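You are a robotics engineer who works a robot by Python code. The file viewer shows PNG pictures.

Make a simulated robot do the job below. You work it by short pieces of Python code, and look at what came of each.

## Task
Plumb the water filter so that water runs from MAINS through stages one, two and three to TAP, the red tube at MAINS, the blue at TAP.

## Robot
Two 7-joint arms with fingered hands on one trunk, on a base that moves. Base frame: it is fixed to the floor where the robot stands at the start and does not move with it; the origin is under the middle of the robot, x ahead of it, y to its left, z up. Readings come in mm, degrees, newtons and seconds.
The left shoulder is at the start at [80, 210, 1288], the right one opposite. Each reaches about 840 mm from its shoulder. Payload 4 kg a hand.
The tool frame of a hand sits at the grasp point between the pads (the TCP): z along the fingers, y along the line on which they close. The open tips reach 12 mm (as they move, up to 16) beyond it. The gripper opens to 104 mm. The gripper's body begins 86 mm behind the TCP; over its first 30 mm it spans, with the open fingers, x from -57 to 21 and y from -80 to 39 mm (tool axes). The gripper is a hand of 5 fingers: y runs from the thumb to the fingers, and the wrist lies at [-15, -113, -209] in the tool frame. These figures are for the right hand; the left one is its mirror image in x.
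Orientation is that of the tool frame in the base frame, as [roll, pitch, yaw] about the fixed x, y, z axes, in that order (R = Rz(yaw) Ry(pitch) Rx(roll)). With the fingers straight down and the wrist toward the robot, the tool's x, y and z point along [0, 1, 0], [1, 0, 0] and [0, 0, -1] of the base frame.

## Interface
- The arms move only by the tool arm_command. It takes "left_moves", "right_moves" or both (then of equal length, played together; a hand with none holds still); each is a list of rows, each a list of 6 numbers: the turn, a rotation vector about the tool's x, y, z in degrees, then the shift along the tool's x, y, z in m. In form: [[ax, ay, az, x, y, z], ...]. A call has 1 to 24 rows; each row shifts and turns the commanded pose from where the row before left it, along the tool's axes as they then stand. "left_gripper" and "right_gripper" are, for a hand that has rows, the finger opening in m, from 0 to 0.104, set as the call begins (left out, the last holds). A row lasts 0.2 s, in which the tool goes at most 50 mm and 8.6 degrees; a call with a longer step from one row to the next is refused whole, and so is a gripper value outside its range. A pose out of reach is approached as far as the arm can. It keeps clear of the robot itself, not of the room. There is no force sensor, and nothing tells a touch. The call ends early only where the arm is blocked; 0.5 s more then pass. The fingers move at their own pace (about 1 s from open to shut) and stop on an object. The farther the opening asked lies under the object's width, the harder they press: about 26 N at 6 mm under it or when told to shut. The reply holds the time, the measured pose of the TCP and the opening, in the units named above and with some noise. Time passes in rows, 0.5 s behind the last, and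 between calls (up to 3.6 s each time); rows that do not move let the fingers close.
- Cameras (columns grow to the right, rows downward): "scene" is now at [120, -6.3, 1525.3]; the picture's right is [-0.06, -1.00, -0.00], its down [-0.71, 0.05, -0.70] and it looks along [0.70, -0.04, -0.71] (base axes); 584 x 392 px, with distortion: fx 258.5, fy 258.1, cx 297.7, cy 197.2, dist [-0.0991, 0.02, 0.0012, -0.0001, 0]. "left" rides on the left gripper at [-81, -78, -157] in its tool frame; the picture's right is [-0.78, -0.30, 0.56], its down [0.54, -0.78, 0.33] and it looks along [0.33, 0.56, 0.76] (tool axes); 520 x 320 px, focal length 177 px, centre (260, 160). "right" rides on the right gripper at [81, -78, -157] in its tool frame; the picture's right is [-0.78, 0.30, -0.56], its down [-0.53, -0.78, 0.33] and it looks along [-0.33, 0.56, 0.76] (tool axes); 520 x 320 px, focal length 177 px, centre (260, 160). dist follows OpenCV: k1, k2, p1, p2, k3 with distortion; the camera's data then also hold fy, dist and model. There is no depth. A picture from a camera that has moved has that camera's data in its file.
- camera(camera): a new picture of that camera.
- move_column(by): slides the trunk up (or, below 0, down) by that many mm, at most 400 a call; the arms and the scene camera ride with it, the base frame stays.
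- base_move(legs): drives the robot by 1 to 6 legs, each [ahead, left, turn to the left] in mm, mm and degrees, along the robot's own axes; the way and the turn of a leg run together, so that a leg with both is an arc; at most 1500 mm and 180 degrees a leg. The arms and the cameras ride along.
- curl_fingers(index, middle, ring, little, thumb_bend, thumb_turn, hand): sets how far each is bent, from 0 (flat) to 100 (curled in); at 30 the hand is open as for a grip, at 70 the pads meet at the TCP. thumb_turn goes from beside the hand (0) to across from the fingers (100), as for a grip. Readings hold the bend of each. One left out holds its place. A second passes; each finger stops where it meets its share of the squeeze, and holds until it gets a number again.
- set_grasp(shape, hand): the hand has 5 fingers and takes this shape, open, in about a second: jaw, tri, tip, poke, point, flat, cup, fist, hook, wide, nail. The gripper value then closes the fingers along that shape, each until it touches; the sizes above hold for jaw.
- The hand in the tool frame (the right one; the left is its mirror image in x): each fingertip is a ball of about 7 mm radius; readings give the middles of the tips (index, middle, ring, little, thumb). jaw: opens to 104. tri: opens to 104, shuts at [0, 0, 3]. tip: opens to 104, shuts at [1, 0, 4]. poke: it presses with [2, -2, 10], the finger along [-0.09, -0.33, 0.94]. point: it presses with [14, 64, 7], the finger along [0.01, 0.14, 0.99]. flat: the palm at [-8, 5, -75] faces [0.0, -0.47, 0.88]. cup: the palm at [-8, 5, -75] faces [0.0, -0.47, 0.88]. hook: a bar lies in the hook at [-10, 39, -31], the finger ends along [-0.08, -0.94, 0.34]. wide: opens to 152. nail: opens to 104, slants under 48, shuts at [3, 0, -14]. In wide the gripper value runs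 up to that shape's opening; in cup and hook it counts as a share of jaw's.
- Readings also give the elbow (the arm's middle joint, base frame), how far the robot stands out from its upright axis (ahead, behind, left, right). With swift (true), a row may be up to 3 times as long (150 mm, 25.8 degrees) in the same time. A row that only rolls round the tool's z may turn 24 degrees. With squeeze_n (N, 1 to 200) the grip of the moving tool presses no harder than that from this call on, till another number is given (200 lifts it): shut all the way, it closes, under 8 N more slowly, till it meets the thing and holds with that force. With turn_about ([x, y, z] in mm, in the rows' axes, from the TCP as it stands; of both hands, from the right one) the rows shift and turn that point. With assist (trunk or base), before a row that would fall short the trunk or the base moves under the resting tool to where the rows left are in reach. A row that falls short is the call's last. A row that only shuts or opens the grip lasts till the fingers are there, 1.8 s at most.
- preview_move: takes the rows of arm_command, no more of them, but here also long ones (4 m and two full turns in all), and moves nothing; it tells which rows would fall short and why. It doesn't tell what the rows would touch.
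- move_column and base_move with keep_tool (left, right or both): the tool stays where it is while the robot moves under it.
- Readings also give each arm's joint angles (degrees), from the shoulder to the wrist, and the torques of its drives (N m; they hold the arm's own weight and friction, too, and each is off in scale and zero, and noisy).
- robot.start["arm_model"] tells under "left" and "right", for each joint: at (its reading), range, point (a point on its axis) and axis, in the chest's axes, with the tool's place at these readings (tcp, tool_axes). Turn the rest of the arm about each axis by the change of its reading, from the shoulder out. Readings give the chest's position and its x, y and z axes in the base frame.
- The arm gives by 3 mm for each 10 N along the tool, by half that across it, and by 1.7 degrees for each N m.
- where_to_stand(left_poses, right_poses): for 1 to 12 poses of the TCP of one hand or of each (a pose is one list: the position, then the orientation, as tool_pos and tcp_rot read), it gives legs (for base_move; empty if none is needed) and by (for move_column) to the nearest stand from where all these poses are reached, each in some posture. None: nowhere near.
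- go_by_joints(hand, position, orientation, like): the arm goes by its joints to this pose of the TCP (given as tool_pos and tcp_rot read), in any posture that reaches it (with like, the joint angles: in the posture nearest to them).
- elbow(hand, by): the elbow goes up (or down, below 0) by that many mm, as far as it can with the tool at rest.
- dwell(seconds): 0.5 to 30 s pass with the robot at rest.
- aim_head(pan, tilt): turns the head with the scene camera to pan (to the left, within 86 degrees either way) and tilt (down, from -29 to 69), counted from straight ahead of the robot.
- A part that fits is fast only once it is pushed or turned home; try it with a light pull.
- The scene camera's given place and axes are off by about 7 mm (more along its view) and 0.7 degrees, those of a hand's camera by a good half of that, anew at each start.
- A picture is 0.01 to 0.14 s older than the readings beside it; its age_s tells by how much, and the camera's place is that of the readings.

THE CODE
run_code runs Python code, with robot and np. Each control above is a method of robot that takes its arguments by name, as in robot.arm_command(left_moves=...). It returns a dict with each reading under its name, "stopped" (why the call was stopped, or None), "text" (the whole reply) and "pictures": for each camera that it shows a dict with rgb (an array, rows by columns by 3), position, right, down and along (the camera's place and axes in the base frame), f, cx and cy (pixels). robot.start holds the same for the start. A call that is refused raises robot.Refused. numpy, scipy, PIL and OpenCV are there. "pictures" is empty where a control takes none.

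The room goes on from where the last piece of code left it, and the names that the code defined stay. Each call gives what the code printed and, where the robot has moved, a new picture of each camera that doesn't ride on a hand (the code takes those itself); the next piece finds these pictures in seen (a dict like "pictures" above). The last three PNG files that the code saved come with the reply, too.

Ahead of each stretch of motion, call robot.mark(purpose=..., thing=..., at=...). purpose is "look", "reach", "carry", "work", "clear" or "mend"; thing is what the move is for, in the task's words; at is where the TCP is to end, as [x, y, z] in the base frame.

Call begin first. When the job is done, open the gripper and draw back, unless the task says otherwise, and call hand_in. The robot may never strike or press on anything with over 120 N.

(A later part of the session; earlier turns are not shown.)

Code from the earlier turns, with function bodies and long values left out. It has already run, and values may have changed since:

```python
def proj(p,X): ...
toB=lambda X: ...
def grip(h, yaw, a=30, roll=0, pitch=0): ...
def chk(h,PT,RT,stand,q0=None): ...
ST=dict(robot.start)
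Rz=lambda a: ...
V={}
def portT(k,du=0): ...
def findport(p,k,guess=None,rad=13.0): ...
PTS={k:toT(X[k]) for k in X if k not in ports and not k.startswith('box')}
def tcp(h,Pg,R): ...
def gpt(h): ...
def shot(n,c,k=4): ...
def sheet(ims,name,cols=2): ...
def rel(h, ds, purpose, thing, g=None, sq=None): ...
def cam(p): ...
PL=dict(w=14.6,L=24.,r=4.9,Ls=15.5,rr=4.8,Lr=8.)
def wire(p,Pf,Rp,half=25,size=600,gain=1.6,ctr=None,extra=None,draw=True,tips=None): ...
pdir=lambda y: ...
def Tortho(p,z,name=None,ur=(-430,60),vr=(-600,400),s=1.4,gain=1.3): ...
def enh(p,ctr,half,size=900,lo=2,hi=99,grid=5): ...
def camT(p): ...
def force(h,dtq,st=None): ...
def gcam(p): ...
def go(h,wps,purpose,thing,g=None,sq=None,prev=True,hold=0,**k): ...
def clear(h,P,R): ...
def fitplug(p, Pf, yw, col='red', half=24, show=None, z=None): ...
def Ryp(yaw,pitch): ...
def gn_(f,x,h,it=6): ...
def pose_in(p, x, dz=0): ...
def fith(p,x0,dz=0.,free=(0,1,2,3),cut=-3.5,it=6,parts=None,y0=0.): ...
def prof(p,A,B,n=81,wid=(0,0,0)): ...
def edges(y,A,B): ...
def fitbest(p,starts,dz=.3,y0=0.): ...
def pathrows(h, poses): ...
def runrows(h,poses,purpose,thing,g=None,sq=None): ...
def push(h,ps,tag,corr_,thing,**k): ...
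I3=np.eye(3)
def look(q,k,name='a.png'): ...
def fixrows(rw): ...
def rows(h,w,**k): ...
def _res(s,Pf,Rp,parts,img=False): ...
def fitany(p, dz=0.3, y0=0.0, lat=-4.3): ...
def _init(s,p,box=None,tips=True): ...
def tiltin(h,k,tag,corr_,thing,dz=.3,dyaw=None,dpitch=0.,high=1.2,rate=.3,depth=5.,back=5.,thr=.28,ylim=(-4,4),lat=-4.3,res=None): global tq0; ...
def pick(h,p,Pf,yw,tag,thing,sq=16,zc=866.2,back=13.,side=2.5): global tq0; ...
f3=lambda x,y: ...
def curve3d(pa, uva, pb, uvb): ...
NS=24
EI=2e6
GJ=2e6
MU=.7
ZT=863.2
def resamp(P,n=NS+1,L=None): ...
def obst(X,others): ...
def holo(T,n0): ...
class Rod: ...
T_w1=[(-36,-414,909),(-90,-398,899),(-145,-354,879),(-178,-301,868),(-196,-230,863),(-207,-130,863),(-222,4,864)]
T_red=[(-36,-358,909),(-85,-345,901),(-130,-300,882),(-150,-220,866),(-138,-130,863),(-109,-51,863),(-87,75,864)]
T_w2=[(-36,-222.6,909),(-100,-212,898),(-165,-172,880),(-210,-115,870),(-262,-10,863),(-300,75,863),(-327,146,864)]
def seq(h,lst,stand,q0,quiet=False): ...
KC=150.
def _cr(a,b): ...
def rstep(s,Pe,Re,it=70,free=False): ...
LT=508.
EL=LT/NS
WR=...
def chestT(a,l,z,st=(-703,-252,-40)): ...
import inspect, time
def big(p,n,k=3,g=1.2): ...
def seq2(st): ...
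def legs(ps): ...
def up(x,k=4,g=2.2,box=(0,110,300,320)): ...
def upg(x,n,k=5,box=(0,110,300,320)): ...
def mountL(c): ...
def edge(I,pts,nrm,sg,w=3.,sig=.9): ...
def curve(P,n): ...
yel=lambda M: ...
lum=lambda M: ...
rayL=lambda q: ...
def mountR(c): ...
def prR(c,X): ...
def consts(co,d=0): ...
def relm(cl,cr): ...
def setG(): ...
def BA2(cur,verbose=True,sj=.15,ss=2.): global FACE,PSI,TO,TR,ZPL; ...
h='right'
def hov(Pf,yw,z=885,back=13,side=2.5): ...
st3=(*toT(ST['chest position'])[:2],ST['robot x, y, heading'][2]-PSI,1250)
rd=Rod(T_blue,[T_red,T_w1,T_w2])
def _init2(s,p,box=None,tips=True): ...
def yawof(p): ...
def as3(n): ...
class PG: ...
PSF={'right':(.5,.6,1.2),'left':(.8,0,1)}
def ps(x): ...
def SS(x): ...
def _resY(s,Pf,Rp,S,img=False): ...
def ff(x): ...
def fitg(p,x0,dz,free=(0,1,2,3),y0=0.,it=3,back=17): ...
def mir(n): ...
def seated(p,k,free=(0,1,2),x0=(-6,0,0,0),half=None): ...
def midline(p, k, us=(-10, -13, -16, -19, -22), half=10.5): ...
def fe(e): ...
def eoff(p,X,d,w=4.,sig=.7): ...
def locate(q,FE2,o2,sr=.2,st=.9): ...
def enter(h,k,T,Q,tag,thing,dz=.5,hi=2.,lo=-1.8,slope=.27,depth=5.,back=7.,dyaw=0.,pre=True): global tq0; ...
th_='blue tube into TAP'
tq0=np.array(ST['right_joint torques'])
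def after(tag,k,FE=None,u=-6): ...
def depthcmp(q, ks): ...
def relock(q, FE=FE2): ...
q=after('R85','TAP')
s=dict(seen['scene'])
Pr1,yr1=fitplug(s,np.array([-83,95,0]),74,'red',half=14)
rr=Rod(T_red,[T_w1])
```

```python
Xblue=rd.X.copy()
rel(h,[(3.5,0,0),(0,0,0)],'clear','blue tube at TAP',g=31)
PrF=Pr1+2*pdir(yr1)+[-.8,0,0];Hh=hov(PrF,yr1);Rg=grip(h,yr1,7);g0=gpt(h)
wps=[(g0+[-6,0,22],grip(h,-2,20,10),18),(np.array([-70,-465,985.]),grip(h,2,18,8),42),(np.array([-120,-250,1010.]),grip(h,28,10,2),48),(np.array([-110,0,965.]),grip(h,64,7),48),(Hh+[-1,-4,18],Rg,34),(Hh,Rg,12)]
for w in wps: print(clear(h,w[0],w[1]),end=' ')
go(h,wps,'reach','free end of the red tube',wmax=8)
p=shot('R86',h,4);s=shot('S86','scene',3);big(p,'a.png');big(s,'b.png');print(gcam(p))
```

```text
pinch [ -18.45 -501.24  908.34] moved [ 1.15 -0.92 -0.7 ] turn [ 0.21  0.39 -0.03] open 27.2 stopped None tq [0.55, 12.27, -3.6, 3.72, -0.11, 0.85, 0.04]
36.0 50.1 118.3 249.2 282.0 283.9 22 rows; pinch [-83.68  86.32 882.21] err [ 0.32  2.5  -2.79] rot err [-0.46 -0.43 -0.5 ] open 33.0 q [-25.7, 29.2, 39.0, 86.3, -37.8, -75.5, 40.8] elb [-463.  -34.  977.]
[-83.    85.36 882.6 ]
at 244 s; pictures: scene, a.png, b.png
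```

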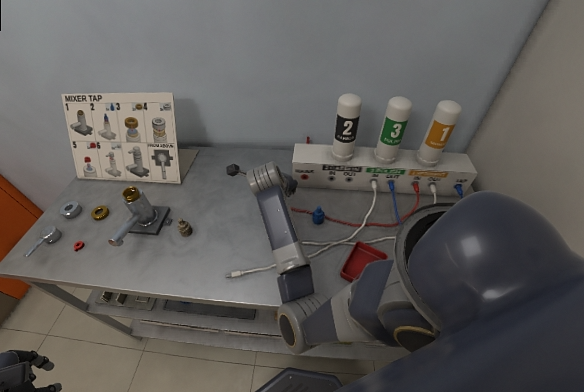

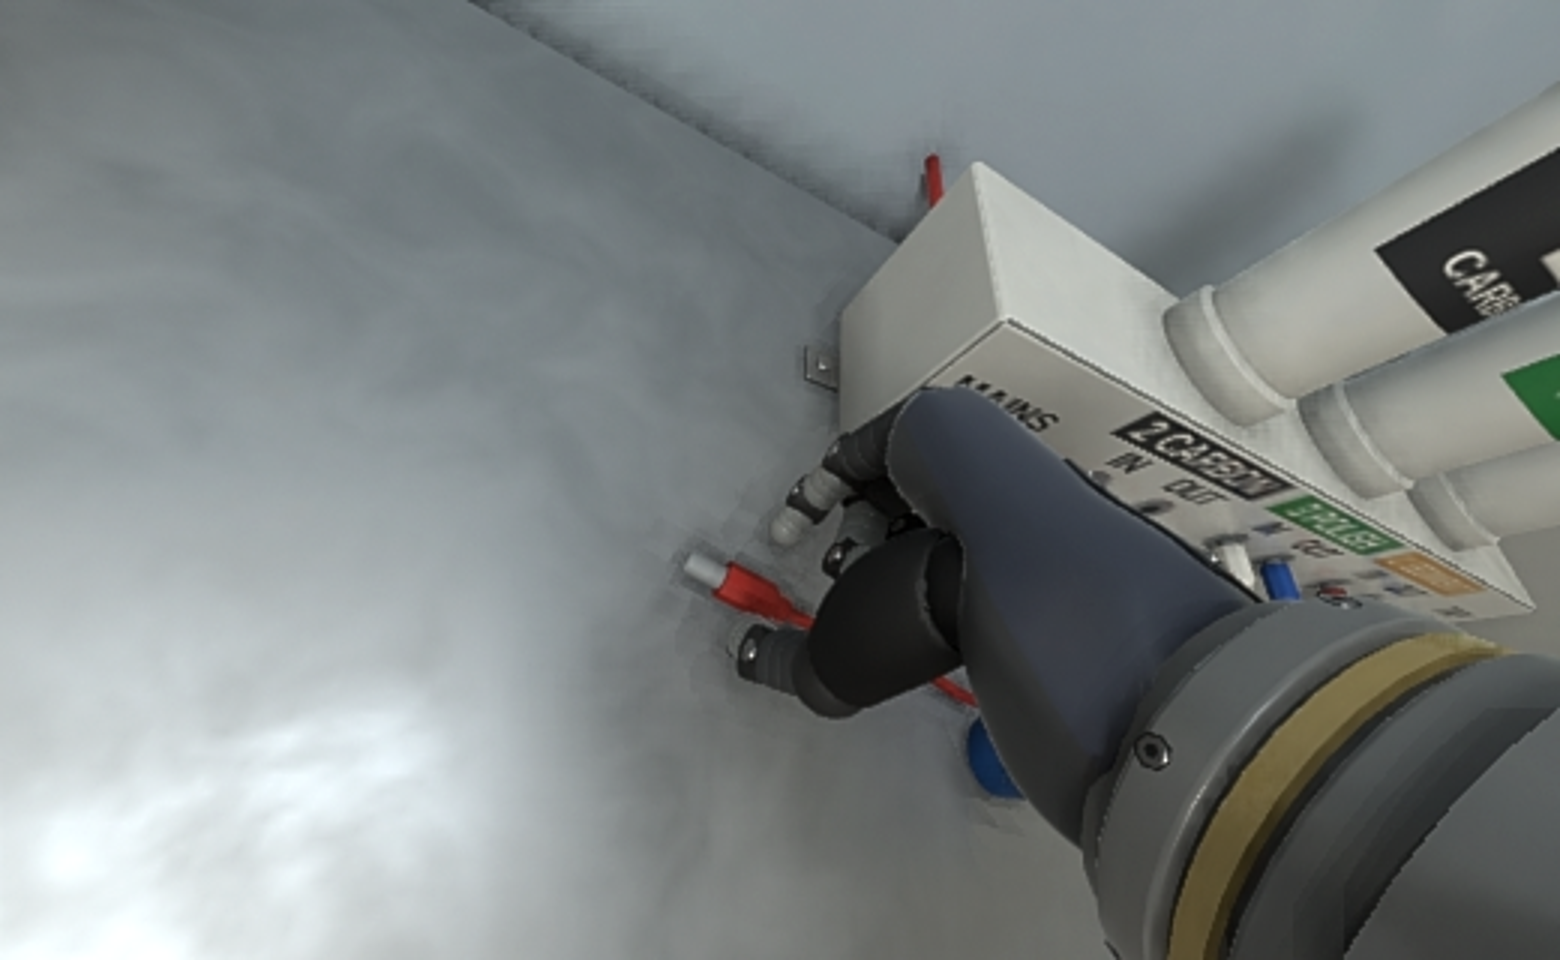

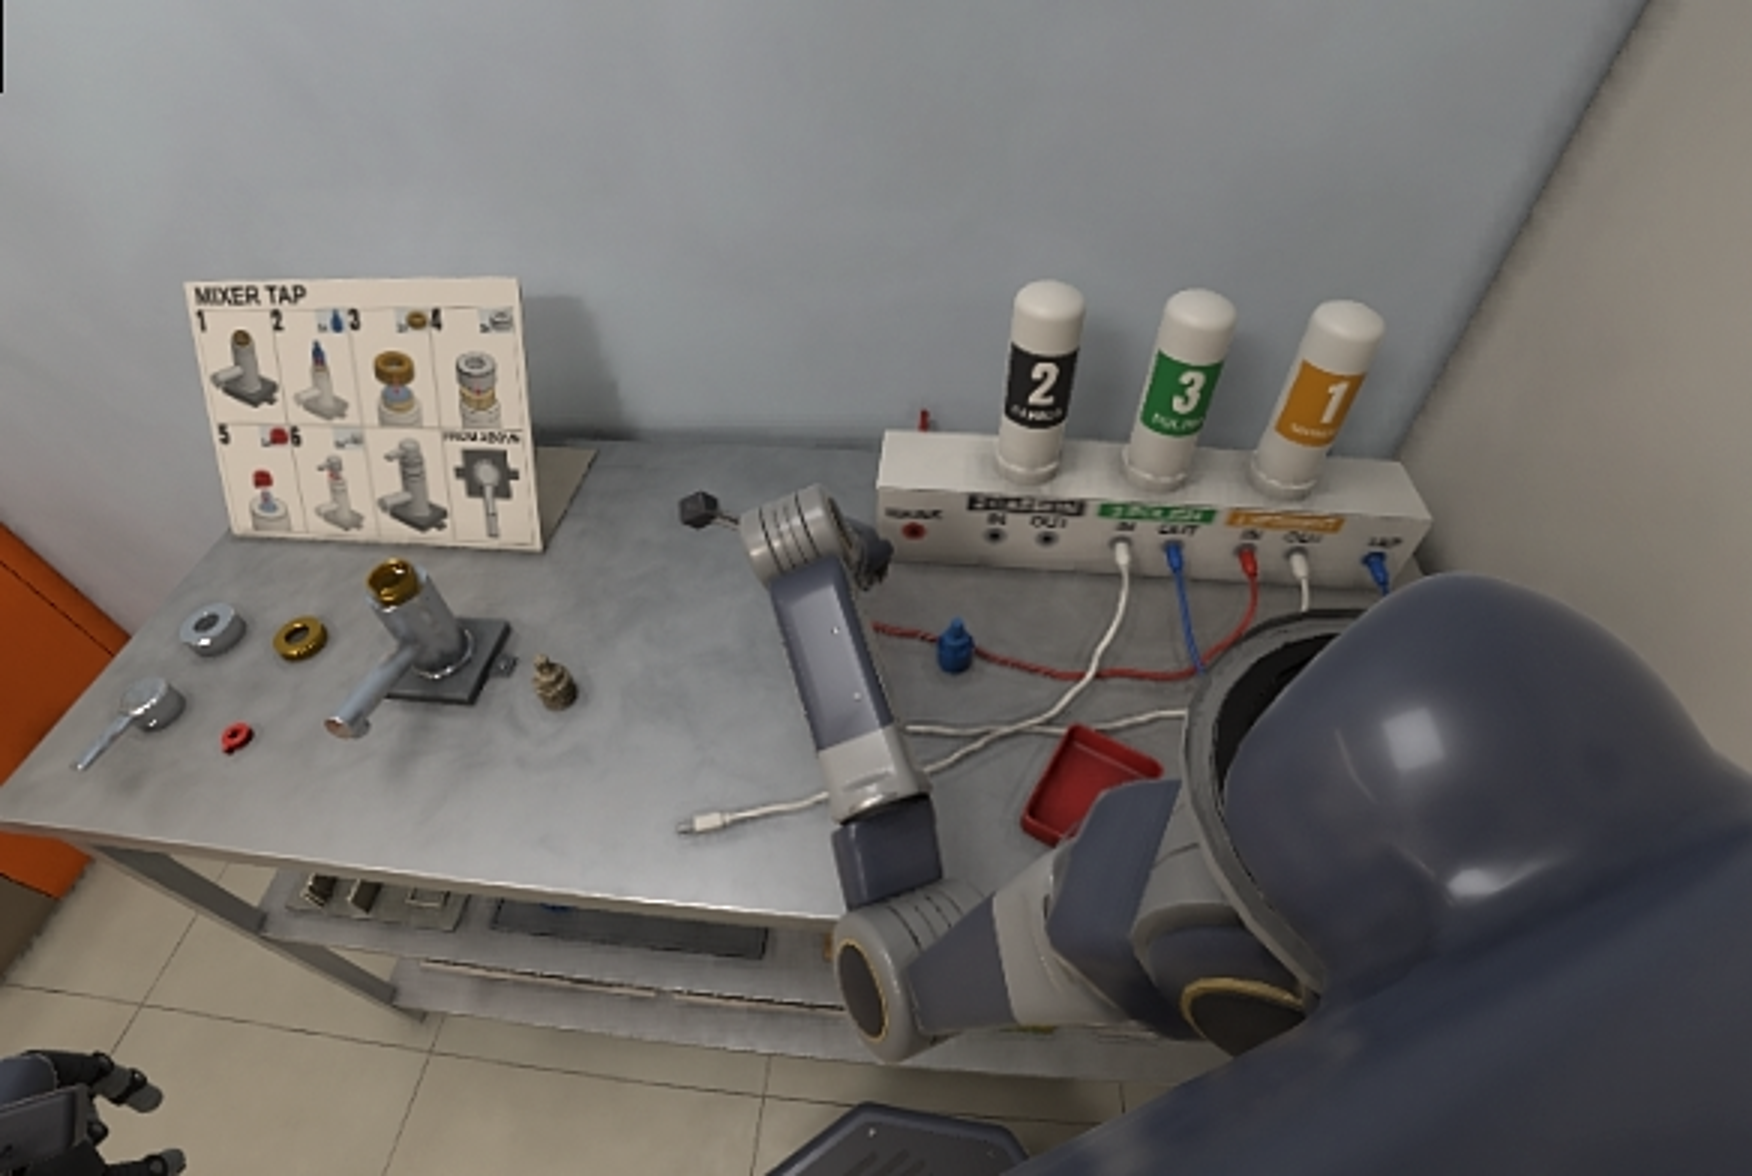

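```python
p=V['R86'];c=cam(p)
print(findport(p,'2out',rad=10),proj(c,toB(portT('2out'))),proj(c,toB(PTS['screw'])))
ims=[enh(p,(274,122),10,600),enh(p,(378,164),20,600)]
Pr2,yr2=fitplug(p,PrF,yr1,'red')
F=PG(p,(248,196));x=np.r_[(Pr2+2*pdir(yr2))[:2],yr2,14.,21.5,16.2,4.7,.35,-.1,1.1]
def ps(x): return np.r_[x[:2],ZPL],Rz(x[2])
for i in range(3):
    F.setmask(*ps(x),SS(x),back=24);x,rms,sd=gn_(ff,x,[.25,.25,1,.3,.4,.3,.15,.04,.1,.08],3);print(x,rms)
X86=x.copy();ims+=[enh(p,(248,196),22,600)]+F.pair(*ps(x),SS(x))+[wire(p,*ps(x),half=22,gain=1.3,ctr=(248,196))];sheet(ims,'a.png',3);print(PL)
```

```text
(array([381.13, 169.72]), np.float64(0.7340231359221473)) [382.65 168.64] [272.74 121.57]
fit [-83.92  95.2   75.69] 0.171
[-83.34  97.31  74.64  13.97  21.28  16.25   4.37   0.35   0.33   0.97] 0.07054506030784774
[-83.34  97.3   74.59  13.96  21.3   16.24   4.35   0.33   0.27   0.96] 0.06961528593005778
[-83.34  97.3   74.59  13.95  21.31  16.24   4.37   0.33   0.26   0.97] 0.06952619110547707
{'w': 14.0, 'L': 21.5, 'r': 4.05, 'Ls': 15.0, 'rr': 4.8, 'Lr': 7.0}
at 244 s; pictures: a.png
```

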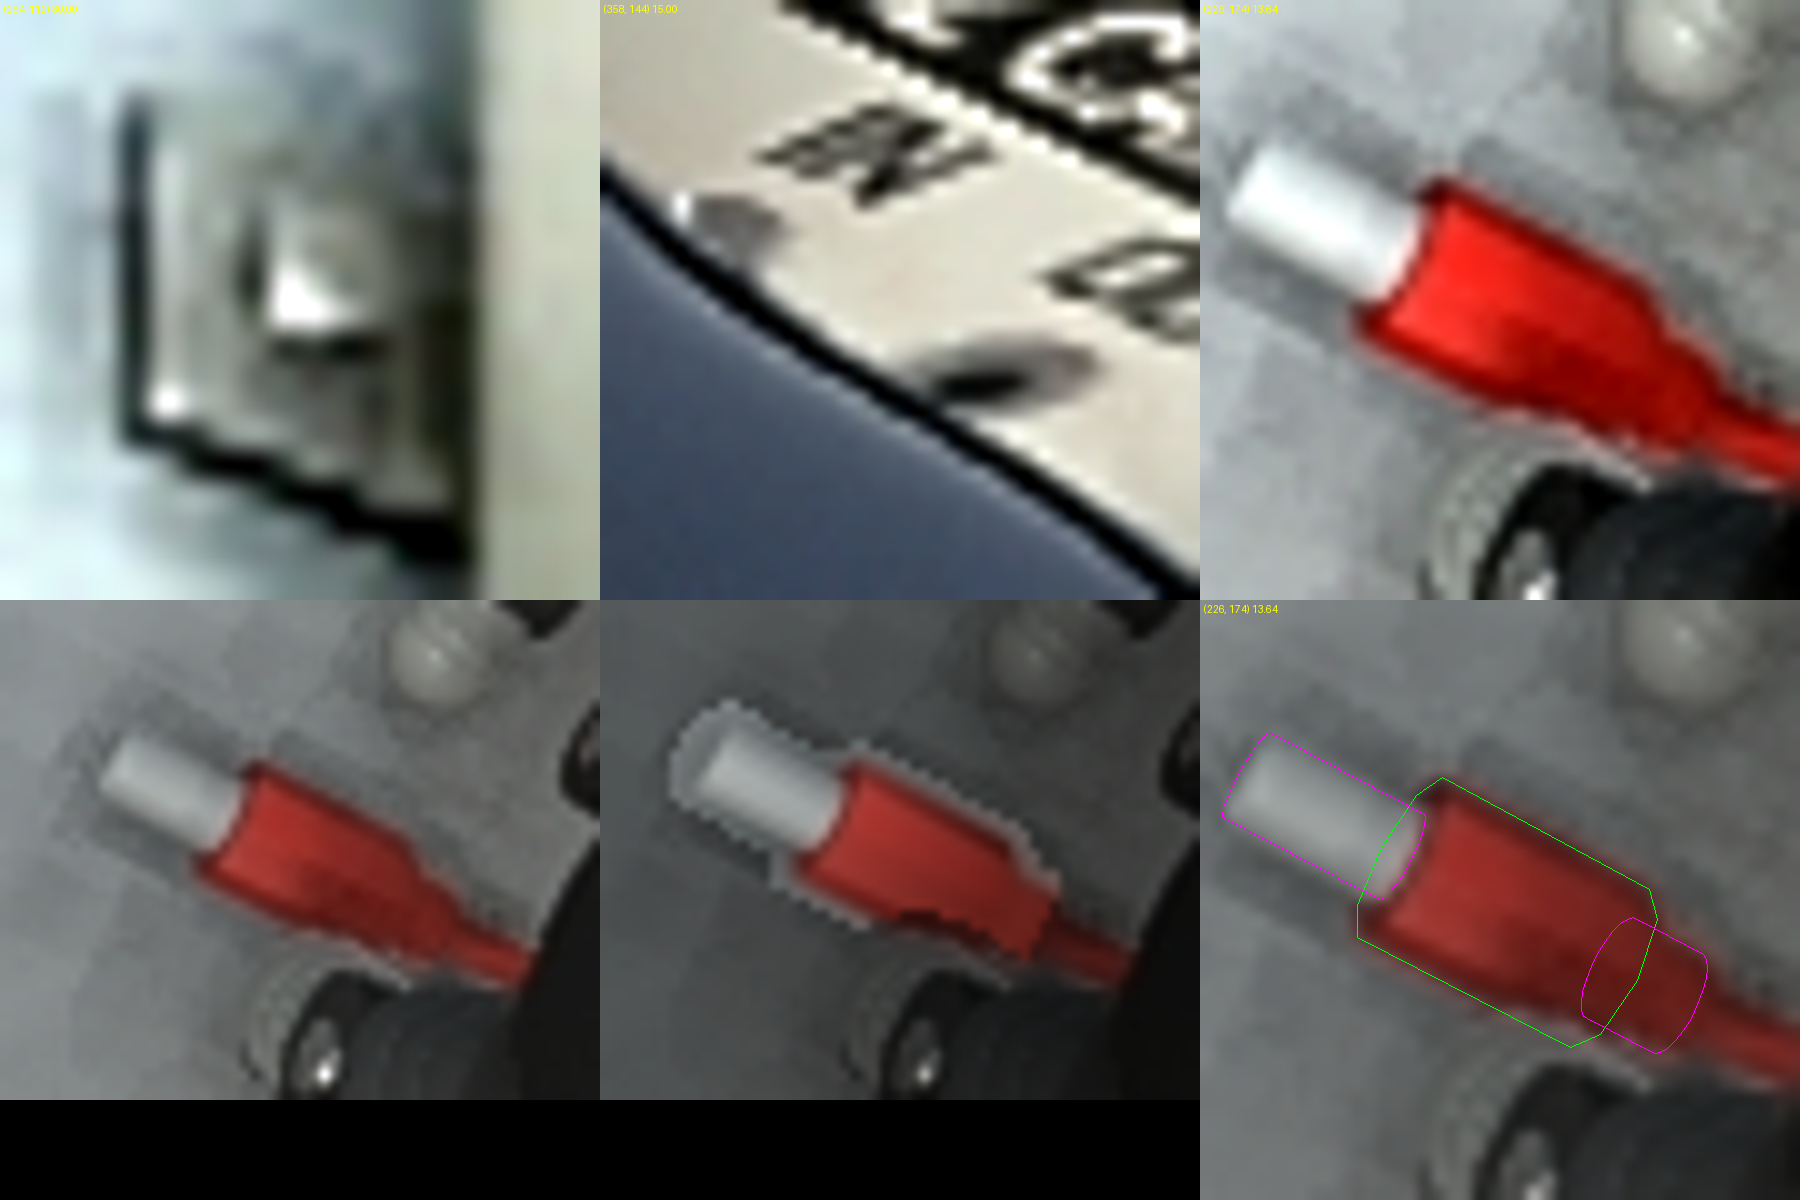

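```python
S2=SS(X86);PSF['right']=tuple(X86[7:10])
for n,pt0 in(('R74',0),('R79',2),('R80',10)):
    q=V[n];y0=yawof(q) if n=='R74' else 0
    print(n,[(pt,round(fitg(q,[(12 if n=='R74' else 15)+(pt-pt0)*.15,2,(pt-pt0)*.4,pt],1.,(0,1,2),y0,it=1)[1],4)) for pt in np.arange(-6,7,3)+pt0])
def pick2(p,Pf,yw,tag,thing,zc=864.8,back=13.5,side=2.5,sq=16):
    global tq0
    tq0=np.array(ST[h+'_joint torques'])
    tgt=np.r_[(Pf-back*pdir(yw)-side*pdir(yw+90))[:2],zc];d=tgt-gcam(p);dy=(yw-yawof(p)+180)%360-180;print('d',d,'dyaw',dy)
    n=max(2,int(np.ceil((-d[2]-5)/7)),int(np.ceil(abs(dy)/6)));ps=[]
    for i in range(1,n+1):
        u=min(1,i/(n-.5));ps.append(((d[0]*u,d[1]*u,(d[2]+5)*i/n),Rz(dy*u)))
    runrows(h,ps+[(d+[0,0,2],Rz(dy)),(d,Rz(dy))],'reach',thing)
    Fz=force(h,np.array(ST[h+'_joint torques'])-tq0)[0][2];print('down',gpt(h),Fz)
    if Fz>-1.:
        rel(h,[(0,0,-1.3)],'reach',thing);Fz=force(h,np.array(ST[h+'_joint torques'])-tq0)[0][2];print('down',gpt(h),Fz)
    up_=float(np.clip(-Fz/3.3,0,2.5))
    rel(h,[(0,0,up_*.8),(0,0,up_*.2),(0,0,.3),(0,0,0),(0,0,0)],'reach',thing,g=0,sq=sq)
    q=shot(tag,h,3);print('shut',gcam(q),ST[h+'_fingertips'][0],ST[h+'_fingertips'][4],force(h,np.array(ST[h+'_joint torques'])-tq0)[0]);return q
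q=pick2(V['R86'],np.r_[X86[:2],ZPL],X86[2],'R87','free end of the red tube')
x,rms,sd,Pf_,R_,F=fitg(q,[13,2.5,0,0],.6,(0,1,2),yawof(q));print(x,rms,Pf_);X87=x
sheet([enh(q,(250,192),30,600),enh(V['R75'],(250,192),30,600)]+F.ims,'a.png',2)
```

```text
R74 [(np.int64(-6), np.float64(0.0986)), (np.int64(-3), np.float64(0.0957)), (np.int64(0), np.float64(0.0973)), (np.int64(3), np.float64(0.1026)), (np.int64(6), np.float64(0.1094))]
R79 [(np.int64(-4), np.float64(0.1365)), (np.int64(-1), np.float64(0.1389)), (np.int64(2), np.float64(0.1413)), (np.int64(5), np.float64(0.1462)), (np.int64(8), np.float64(0.1506))]
R80 [(np.int64(4), np.float64(0.124)), (np.int64(7), np.float64(0.1266)), (np.int64(10), np.float64(0.1311)), (np.int64(13), np.float64(0.1409)), (np.int64(16), np.float64(0.1507))]
d [ -1.52  -1.74 -17.8 ] dyaw -0.6224314785073375
down [-85.09  83.72 866.51] -2.3447199752858325
pinch [-85.46  83.38 865.81] moved [-0.37 -0.34 -0.7 ] turn [-0.1   0.03  0.  ] open 9.5 stopped None tq [0.12, 8.05, -1.41, 4.55, -0.45, 0.56, -0.02]
shut [-84.01  83.73 865.92] [3.9, 9.9, 4.8] [4.9, -10.7, 1.9] [-0.52 -0.37 -0.62]
[14.53  4.48 -3.15  0.  ] 0.18072481482181346 [-83.73  98.69 866.52]
at 248 s; pictures: scene, a.png
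```

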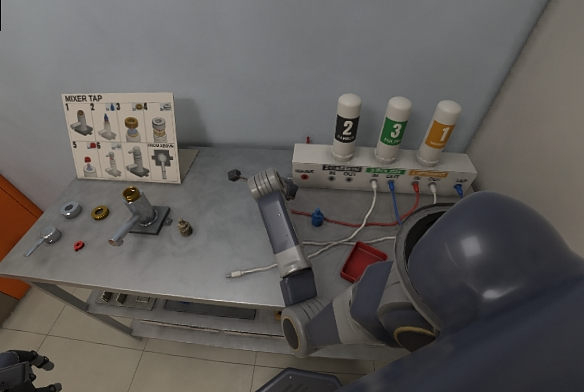

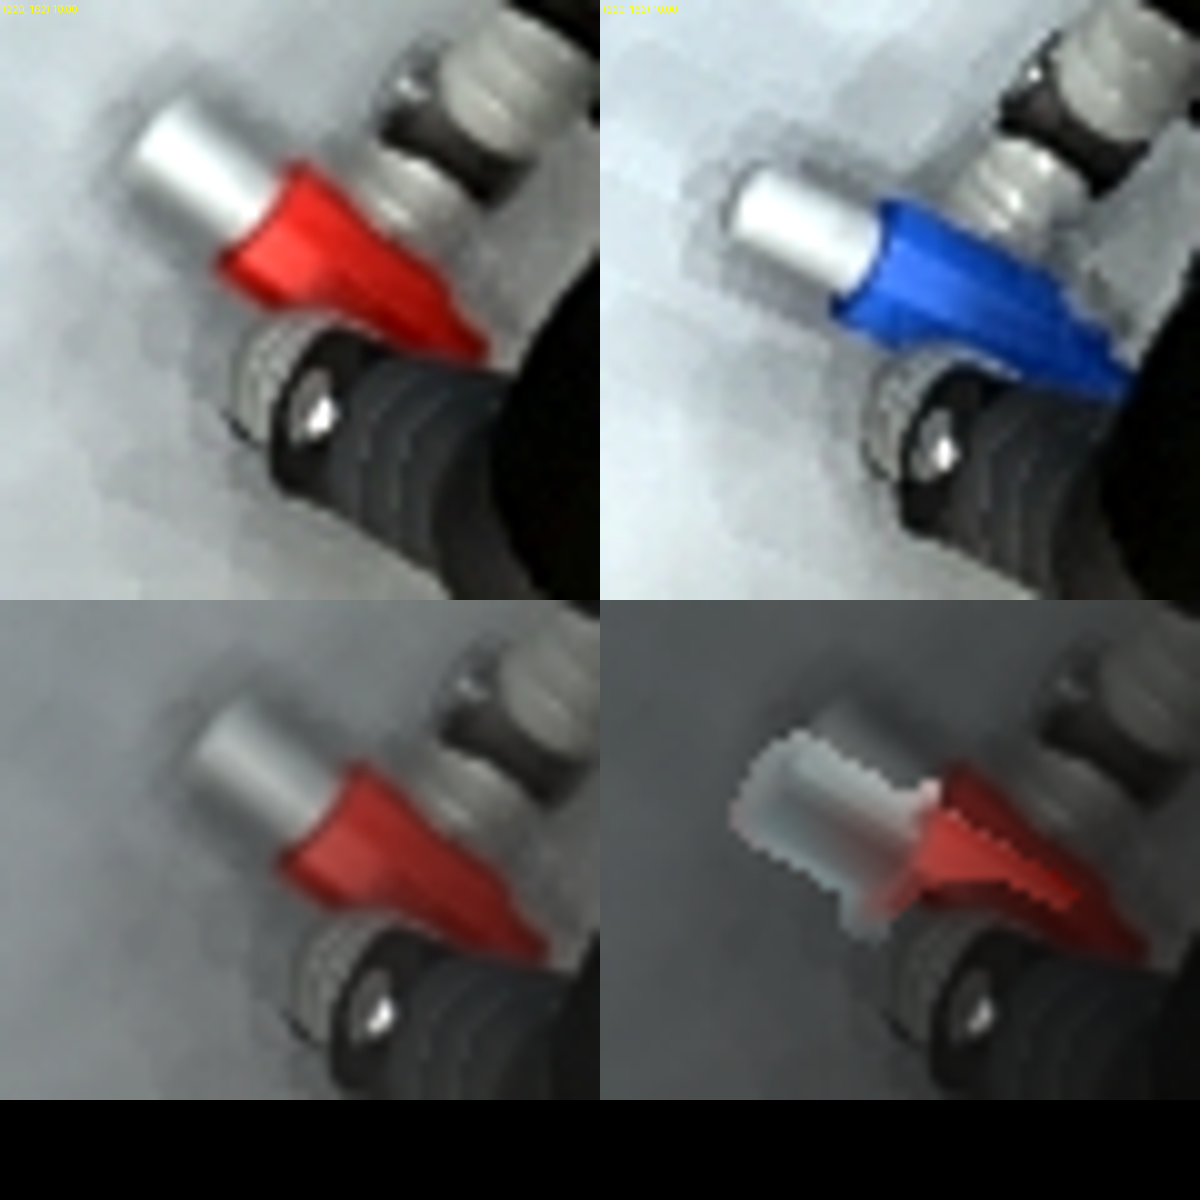

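```python
def fitsearch(p,dz,y0=0.,pitch=0.,free=(0,1,2),yaws=(-18,-9,0,9,18),lats=(-2,1,4),axs=(13,16.5)):
    F=PG(p);Q=gcam(p);Ry=Rz(y0);cand=[]
    for ax in axs:
        for la in lats:
            for yw in yaws:
                R_=Ryp(y0+yw,pitch);P_=Q+Ry@[0,la,dz]+R_[:,0]*ax;F.setmask(P_,R_,S2,back=17,dil=7);cand.append((np.mean(F.res(P_,R_,S2)**2),[ax,la,yw,pitch]))
    cand.sort(key=lambda c:c[0])
    return min([fitg(p,c[1],dz,free,y0,it=2) for c in cand[:2]],key=lambda r:r[1])
q=shot('R88',h,1);q2=shot('R89',h,1)
t0=time.time();x,rms,sd,Pf_,R_,F=fitsearch(q2,.6,yawof(q2));print(x,rms,Pf_,time.time()-t0)
sheet([enh(q,(250,192),30,600),enh(q2,(250,192),30,600)]+F.ims,'a.png',2)
```

```text
[16.5   1.71 -3.69  0.  ] 0.07522089554893652 [-80.27  99.21 866.72] 2.4298181533813477
at 250 s; pictures: a.png
```

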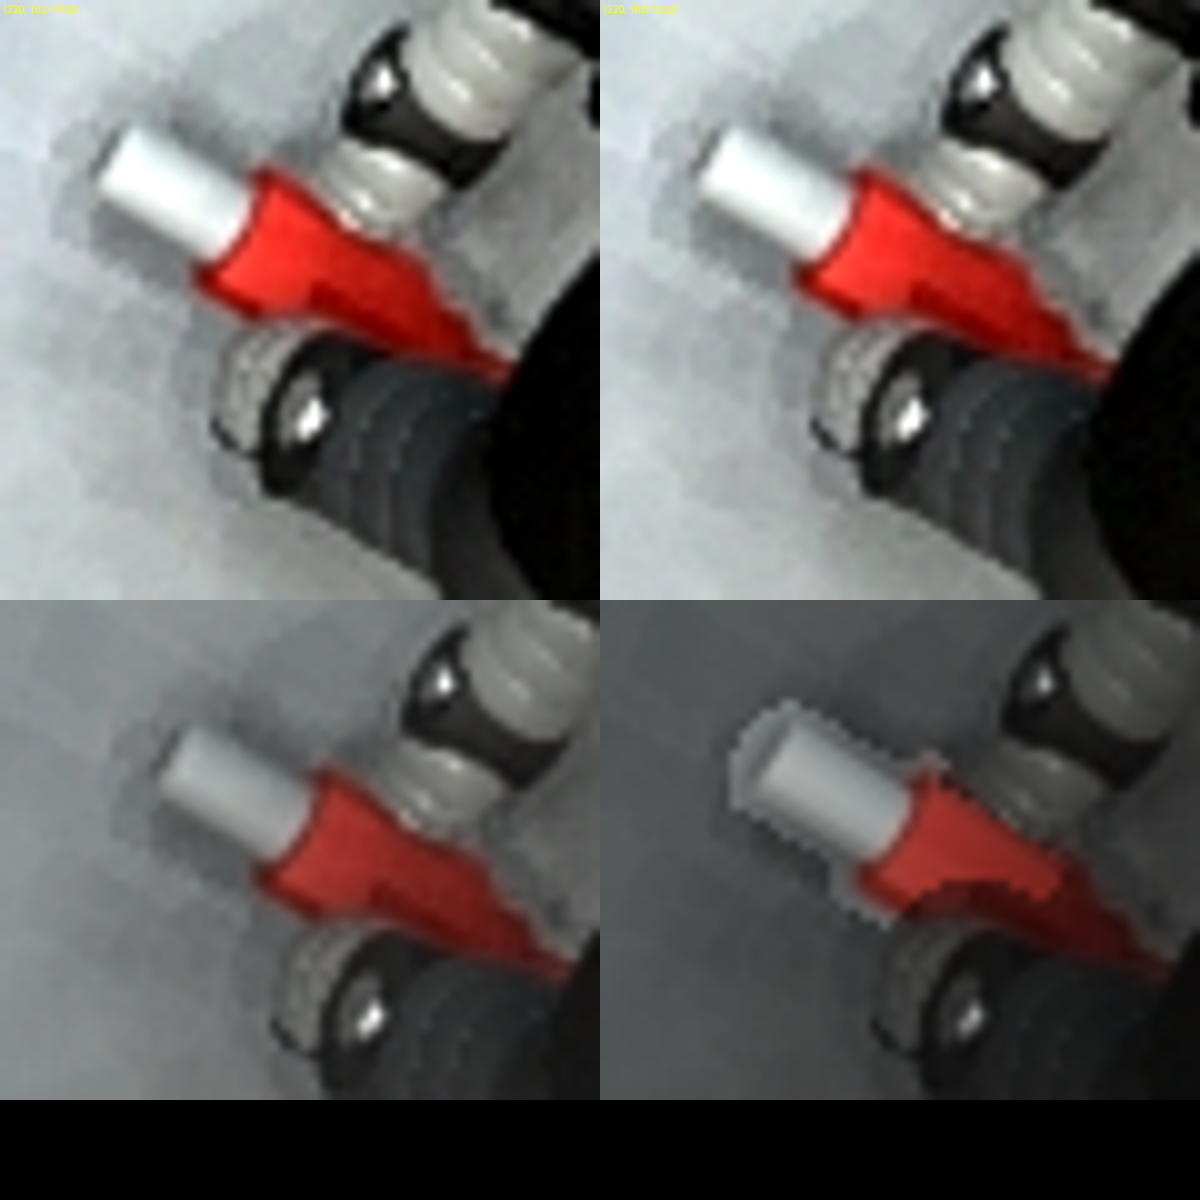

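```python
X89=x
T_red2=np.array([[-36,-357,908],[-85,-345,900],[-130,-300,880],[-146,-220,866],[-138,-130,863],[-109,-51,863],[-89,68,865]],float)
WR2=[(-84,85,868,75,0),(-80,87,900,77,6),(-72,88,975,79,24),(-88,76,1050,72,42),(-135,52,1040,52,42),(-140,28,975,32,28),(-100,6,920,10,13),(-62,-1,903,0,8),(-20,0,908,0,0)]
rr=Rod(T_red2,[T_w1]);rr.run(WR2,ds=25);rr.plot('a.png',2)
print([round(float(np.min(np.hypot(np.hypot(Y[:,0]+129,Y[:,1]+51),np.maximum(Y[:,2]-922,0))))) for Y in [resamp(hh['X'],200)[0] for hh in rr.hist]])
q=np.array(ST['right_joint angles'])
for w in WR2:
    Rg=grip(h,w[3],7,0,w[4]);q,e,pts=chk(h,tcp(h,w[:3],Rg),Rg,st3,q);print(w,'e %.1f'%e,np.round(q),'elb',np.round(pts[3]),'wr',np.round(pts[5]))
```

```text
[-84.  85. 868.  75.   0.] tw   20 pitchM  -4.4 yawM   8.1 twM   1.4 F [ 148.   47. -116.] cart 209 stem 1 tray 0
[-81.  87. 893.  77.   5.] tw   21 pitchM  -7.4 yawM   3.6 twM   1.4 F [  25. -175. -182.] cart 185 stem 2 tray 0
[-78.  87. 917.  77.  10.] tw   20 pitchM  -8.3 yawM   1.2 twM   1.4 F [ -10. -183. -219.] cart 132 stem 2 tray 0
[-76.  88. 942.  78.  16.] tw   20 pitchM  -7.9 yawM  -1.0 twM   1.4 F [ -52. -209. -251.] cart 65 stem 2 tray 0
[-73.  88. 966.  79.  22.] tw   18 pitchM  -7.3 yawM  -2.7 twM   1.2 F [ -90. -245. -296.] cart 0 stem 0 tray 0
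[-75.  86. 991.  78.  28.] tw   14 pitchM  -5.7 yawM  -1.0 twM   0.9 F [ -69. -237. -306.] cart 0 stem 0 tray 0
[ -80.   82. 1015.   75.   33.] tw    8 pitchM  -3.9 yawM   1.2 twM   0.6 F [ -52. -246. -319.] cart 0 stem 0 tray 0
[ -86.   78. 1039.   73.   39.] tw    2 pitchM  -1.3 yawM   3.1 twM   0.1 F [ -43. -275. -338.] cart 0 stem 0 tray 0
[ -98.   71. 1048.   68.   42.] tw   -5 pitchM  -1.1 yawM   6.1 twM  -0.3 F [ -25. -266. -341.] cart 0 stem 0 tray 0
[-118.   61. 1044.   59.   42.] tw  -12 pitchM  -2.8 yawM   9.8 twM  -0.8 F [  -4. -239. -331.] cart 0 stem 0 tray 0
[-135.   51. 1038.   51.   42.] tw  -19 pitchM  -4.7 yawM  13.3 twM  -1.3 F [  16. -222. -323.] cart 0 stem 0 tray 0
[-137.   43. 1015.   44.   37.] tw  -19 pitchM  -8.2 yawM  14.4 twM  -1.3 F [  19. -180. -302.] cart 0 stem 0 tray 0
[-139.   34.  991.   37.   32.] tw  -19 pitchM -10.2 yawM  15.1 twM  -1.3 F [  21. -135. -266.] cart 0 stem 0 tray 0
[-136.   26.  969.   30.   26.] tw  -19 pitchM  -9.6 yawM  14.1 twM  -1.3 F [  31.  -37. -188.] cart 0 stem 0 tray 0
[-122.   18.  950.   22.   21.] tw  -16 pitchM  -9.5 yawM  16.1 twM  -1.1 F [  17.  -68. -190.] cart 0 stem 0 tray 0
[-108.   10.  931.   14.   16.] tw  -12 pitchM  -9.6 yawM  18.5 twM  -0.8 F [  18.  -79. -180.] cart 0 stem 0 tray 31
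[-91.   4. 916.   8.  12.] tw   -7 pitchM  -8.6 yawM  19.9 twM  -0.5 F [   8.  -86. -163.] cart 0 stem 0 tray 0
[-69.   0. 906.   2.   9.] tw   -3 pitchM  -8.6 yawM  18.7 twM  -0.2 F [  58.  -18. -140.] cart 0 stem 0 tray 0
[-45.  -1. 905.   0.   5.] tw   -2 pitchM -10.9 yawM  17.3 twM  -0.1 F [ -47.  -44. -179.] cart 92 stem 2 tray 0
[-20.   0. 908.   0.   0.] tw   -6 pitchM -13.4 yawM   8.3 twM  -0.4 F [-355.   17. -245.] cart 579 stem 13 tray 0
[19, 20, 20, 20, 21, 21, 19, 22, 21, 27, 43, 50, 60, 66, 58, 50, 41, 32, 20, 19]
(-84, 85, 868, 75, 0) e 0.0 [-26.  28.  39.  84. -37. -73.  42.] elb [-466.  -39.  978.] wr [-206.   74. 1079.]
(-80, 87, 900, 77, 6) e 0.0 [-25.  28.  40.  90. -30. -74.  37.] elb [-464.  -39.  978.] wr [-207.   51. 1106.]
(-72, 88, 975, 79, 24) e 0.0 [-21.  29.  45. 102. -12. -76.  31.] elb [-455.  -38.  981.] wr [-209.  -12. 1151.]
(-88, 76, 1050, 72, 42) e 0.0 [-25.  25.  50. 115.  -2. -75.  42.] elb [-471.  -48.  974.] wr [-251.  -53. 1179.]
(-135, 52, 1040, 52, 42) e 0.0 [-41.  11.  44. 125. -31. -77.  80.] elb [-513. -117.  953.] wr [-332.  -13. 1169.]
(-140, 28, 975, 32, 28) e 0.0 [-44.  17.  42. 111. -53. -91.  94.] elb [-512.  -85.  959.] wr [-317.   53. 1142.]
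(-100, 6, 920, 10, 13) e 0.0 [-29.  36.  42.  83. -66. -98. 101.] elb [-462.   -3.  998.] wr [-207.  104. 1117.]
(-62, -1, 903, 0, 8) e 0.0 [-18.  46.  42.  65. -70. -99. 108.] elb [-410.   23. 1032.] wr [-133.  114. 1107.]
(-20, 0, 908, 0, 0) e 0.0 [  -7.   58.   41.   45.  -72. -100.  107.] elb [-347.   29. 1079.] wr [ -62.  115. 1119.]
at 250 s; pictures: a.png
```

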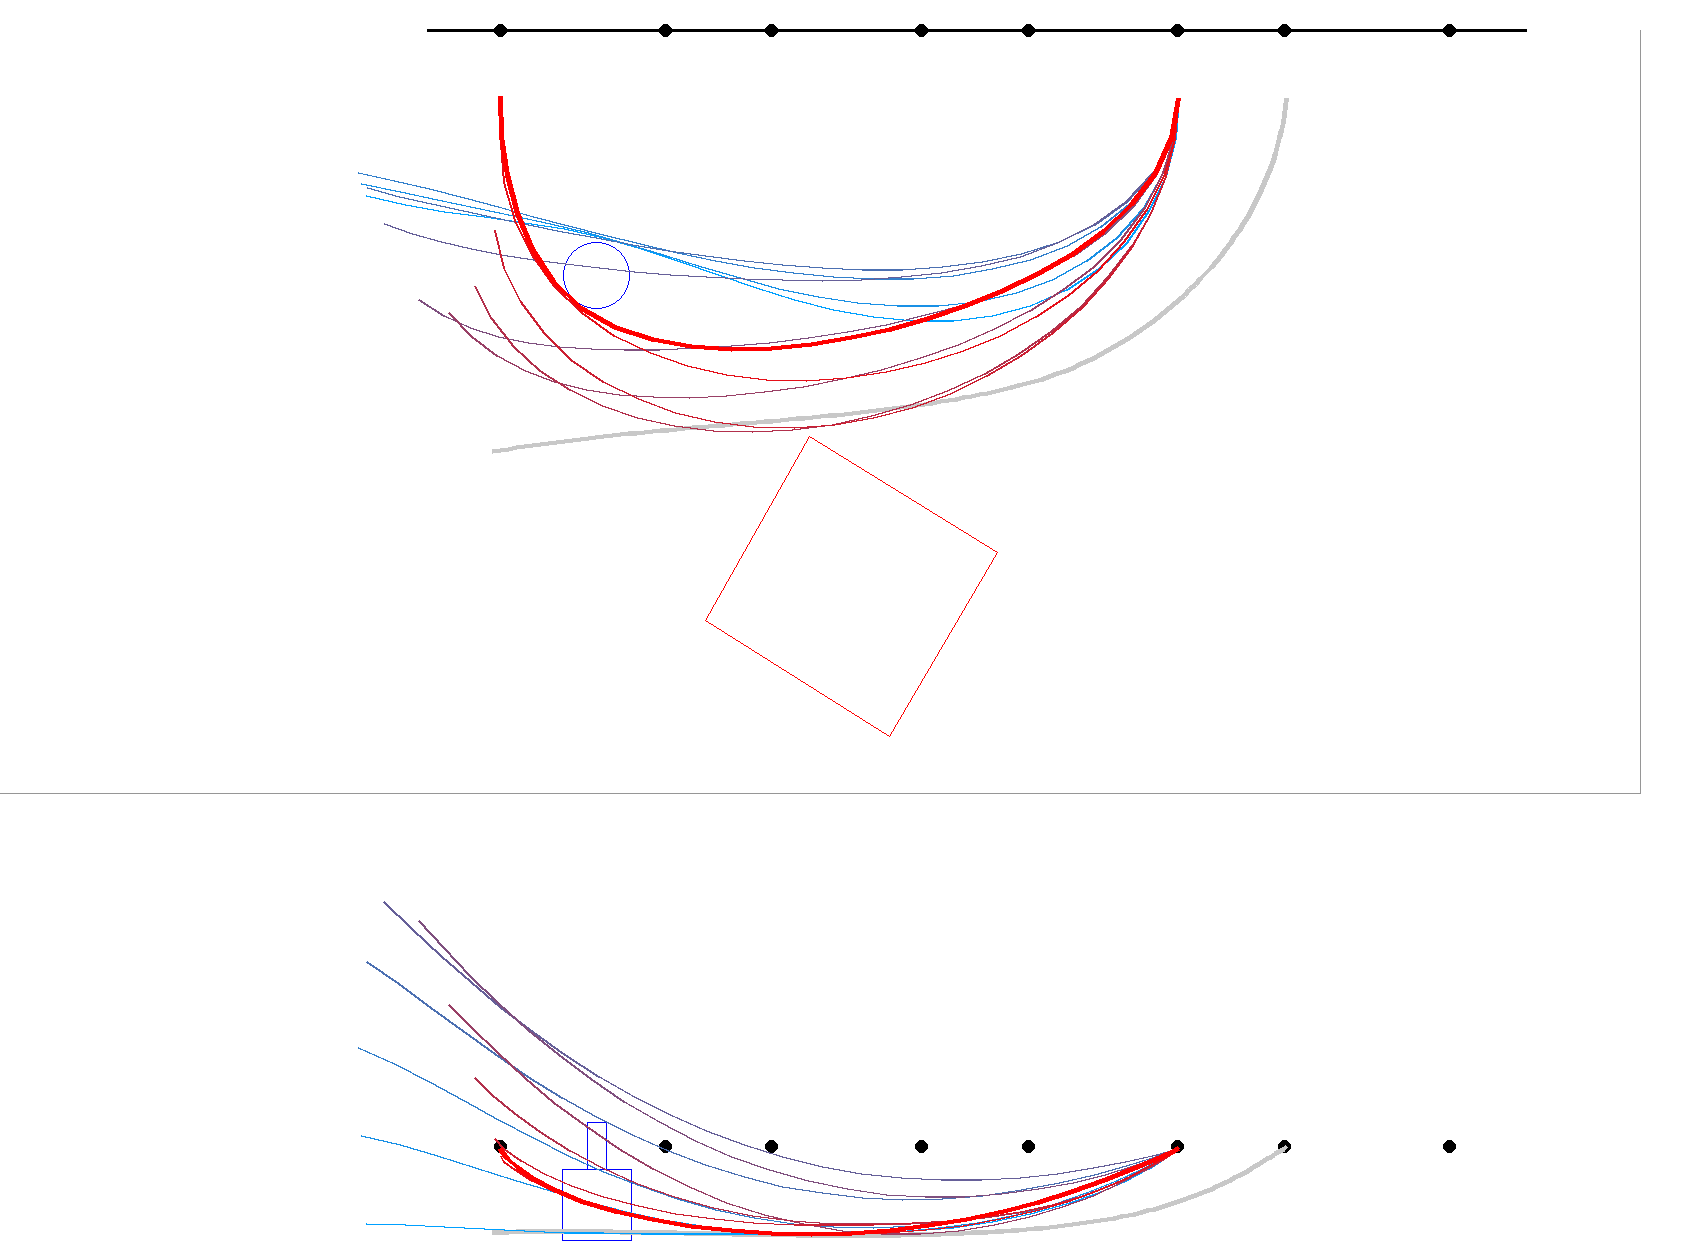

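```python
print(EI,GJ,EL,NS,LT,MU,KC,ZT)
s=V['S86'];ims=[enh(s,proj(cam(s),toB((-129,-51,885))),14,600)]
for n in V:
    p=V[n]
    if p['cam']!='scene' and ('fit' in p or p['stand']==3):
        c=cam(p);o_,Rc=camT(p);Y=(np.array([-129,-51,885])-o_)@Rc
        if Y[2]>50:
            uv=proj(c,toB((-129,-51,885)))
            if 20<uv[0]<500 and 20<uv[1]<300 and Y[2]<420: print(n,np.round(uv),round(Y[2]),end='; ')
sheet(ims,'a.png',1)
```

```text
2000000.0 2000000.0 21.166666666666668 24 508.0 0.7 150.0 863.2
L1 [253. 270.] 420; L2 [243. 272.] 391; L3 [ 69. 231.] 222; L4 [ 69. 231.] 222; L5 [ 25. 222.] 186; L6 [ 24. 221.] 185; L22 [183.  71.] 411; L23 [182.  71.] 412; L24 [186.  69.] 413; L25 [182.  71.] 412; L26 [179.  72.] 416; L27 [179.  72.] 416; La [180.  72.] 415; Lb [187.  69.] 412; L31 [186.  85.] 380; L32 [185.  85.] 386; L33 [185.  85.] 385; L34 [ 90. 281.] 253; L35 [ 85. 281.] 249; L36 [ 84. 282.] 248; L37 [129. 257.] 227; L38 [ 99. 270.] 255; L39 [ 96. 269.] 252; L40 [ 96. 269.] 252; L41 [196.  96.] 406; L42 [196.  96.] 405; L43 [196.  96.] 406; L44 [181.  82.] 373; L45 [205.  96.] 414; L46 [205.  96.] 414; L46b [200.  98.] 417; L47 [191.  93.] 401; L48 [189.  92.] 403; L49 [189.  92.] 403; L50 [189.  92.] 400; L51 [309.  25.] 277; L55 [226. 124.] 321; L55x [226. 124.] 322; L56 [226. 124.] 323; L56b [197. 139.] 332; L57 [188. 134.] 324; L58 [187. 136.] 324; L59 [188. 135.] 323; L62 [181.  93.] 310; L62b [172.  93.] 310; L63 [161.  90.] 299; L64 [159.  91.] 299; L65 [159.  91.] 300; L66 [157.  90.] 297; L67 [173. 273.] 305; L68 [173. 273.] 305; R70 [393. 283.] 242; R71 [408. 286.] 230; R72 [408. 286.] 230; R73 [408. 285.] 229; R74 [408. 285.] 229; R75 [408. 285.] 228; R76 [407. 285.] 230; R77 [407. 285.] 230; R86 [347. 247.] 229; R87 [358. 244.] 216; R88 [358.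 244.] 216; R89 [358. 244.] 216;
at 250 s; pictures: a.png
```

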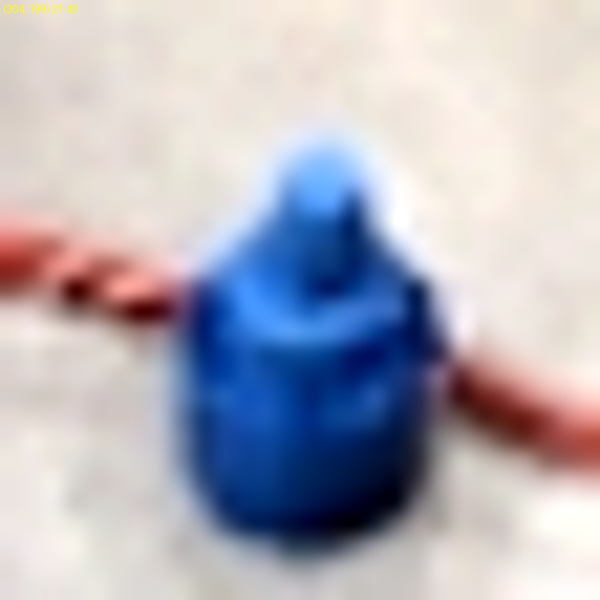

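```python
def cartwire(p,prof,c0=(-129,-51),half=30):
    t=np.linspace(0,2*np.pi,33);ex=[np.c_[c0[0]+r*np.cos(t),c0[1]+r*np.sin(t),0*t+z] for r,z in prof]
    ctr=proj(cam(p),toB((*c0,888)));return wire(p,np.array([0,0,0.]),Rz(0),half=half,size=450,gain=1.6,ctr=ctr,extra=ex),wire(p,np.array([0,0,0.]),Rz(0),half=half,size=450,gain=1.8,ctr=ctr,draw=False)
prof=[(17.5,860.3),(17.5,888),(12,897),(5,922)];ims=[]
for n,hf in(('S86',14),('L2',24),('L51',28),('L4',42)): ims+=cartwire(V[n],prof,half=hf)
sheet(ims,'b.png',4)
_ob=obst
def obst(X,others): 
    E,g,info=_ob(X,others)
    if NOC:
        Xs=X.copy();E,g,info=_ob2(X,others)
    return E,g,info
exec(inspect.getsource(_ob).replace('def obst','def _ob2').replace('-129.','-1129.'))
NOC=True
rr=Rod(T_red2,[T_w1]);rr.run(WR2[:-1]+[(-40,0,905,0,6),(-20,0,908,0,0),(-20,0,908,0,0.1)],ds=25,show=False)
for i in range(4): rr.step(np.array([-35,0,908.]),Ryp(0,0))
rr.plot('a.png',50);Y=resamp(rr.X,200)[0];i=np.argmin(np.hypot(Y[:,0]+129,Y[:,1]+51));print(Y[i],np.round(rr.X[-8:]))
NOC=False
```

```text
[-130.61  -50.21  882.56] [[-148.  -77.  874.]
 [-138.  -60.  879.]
 [-125.  -44.  885.]
 [-111.  -29.  891.]
 [ -94.  -17.  897.]
 [ -76.   -8.  903.]
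 [ -56.   -2.  906.]
 [ -35.    0.  908.]]
at 250 s; pictures: b.png, a.png
```

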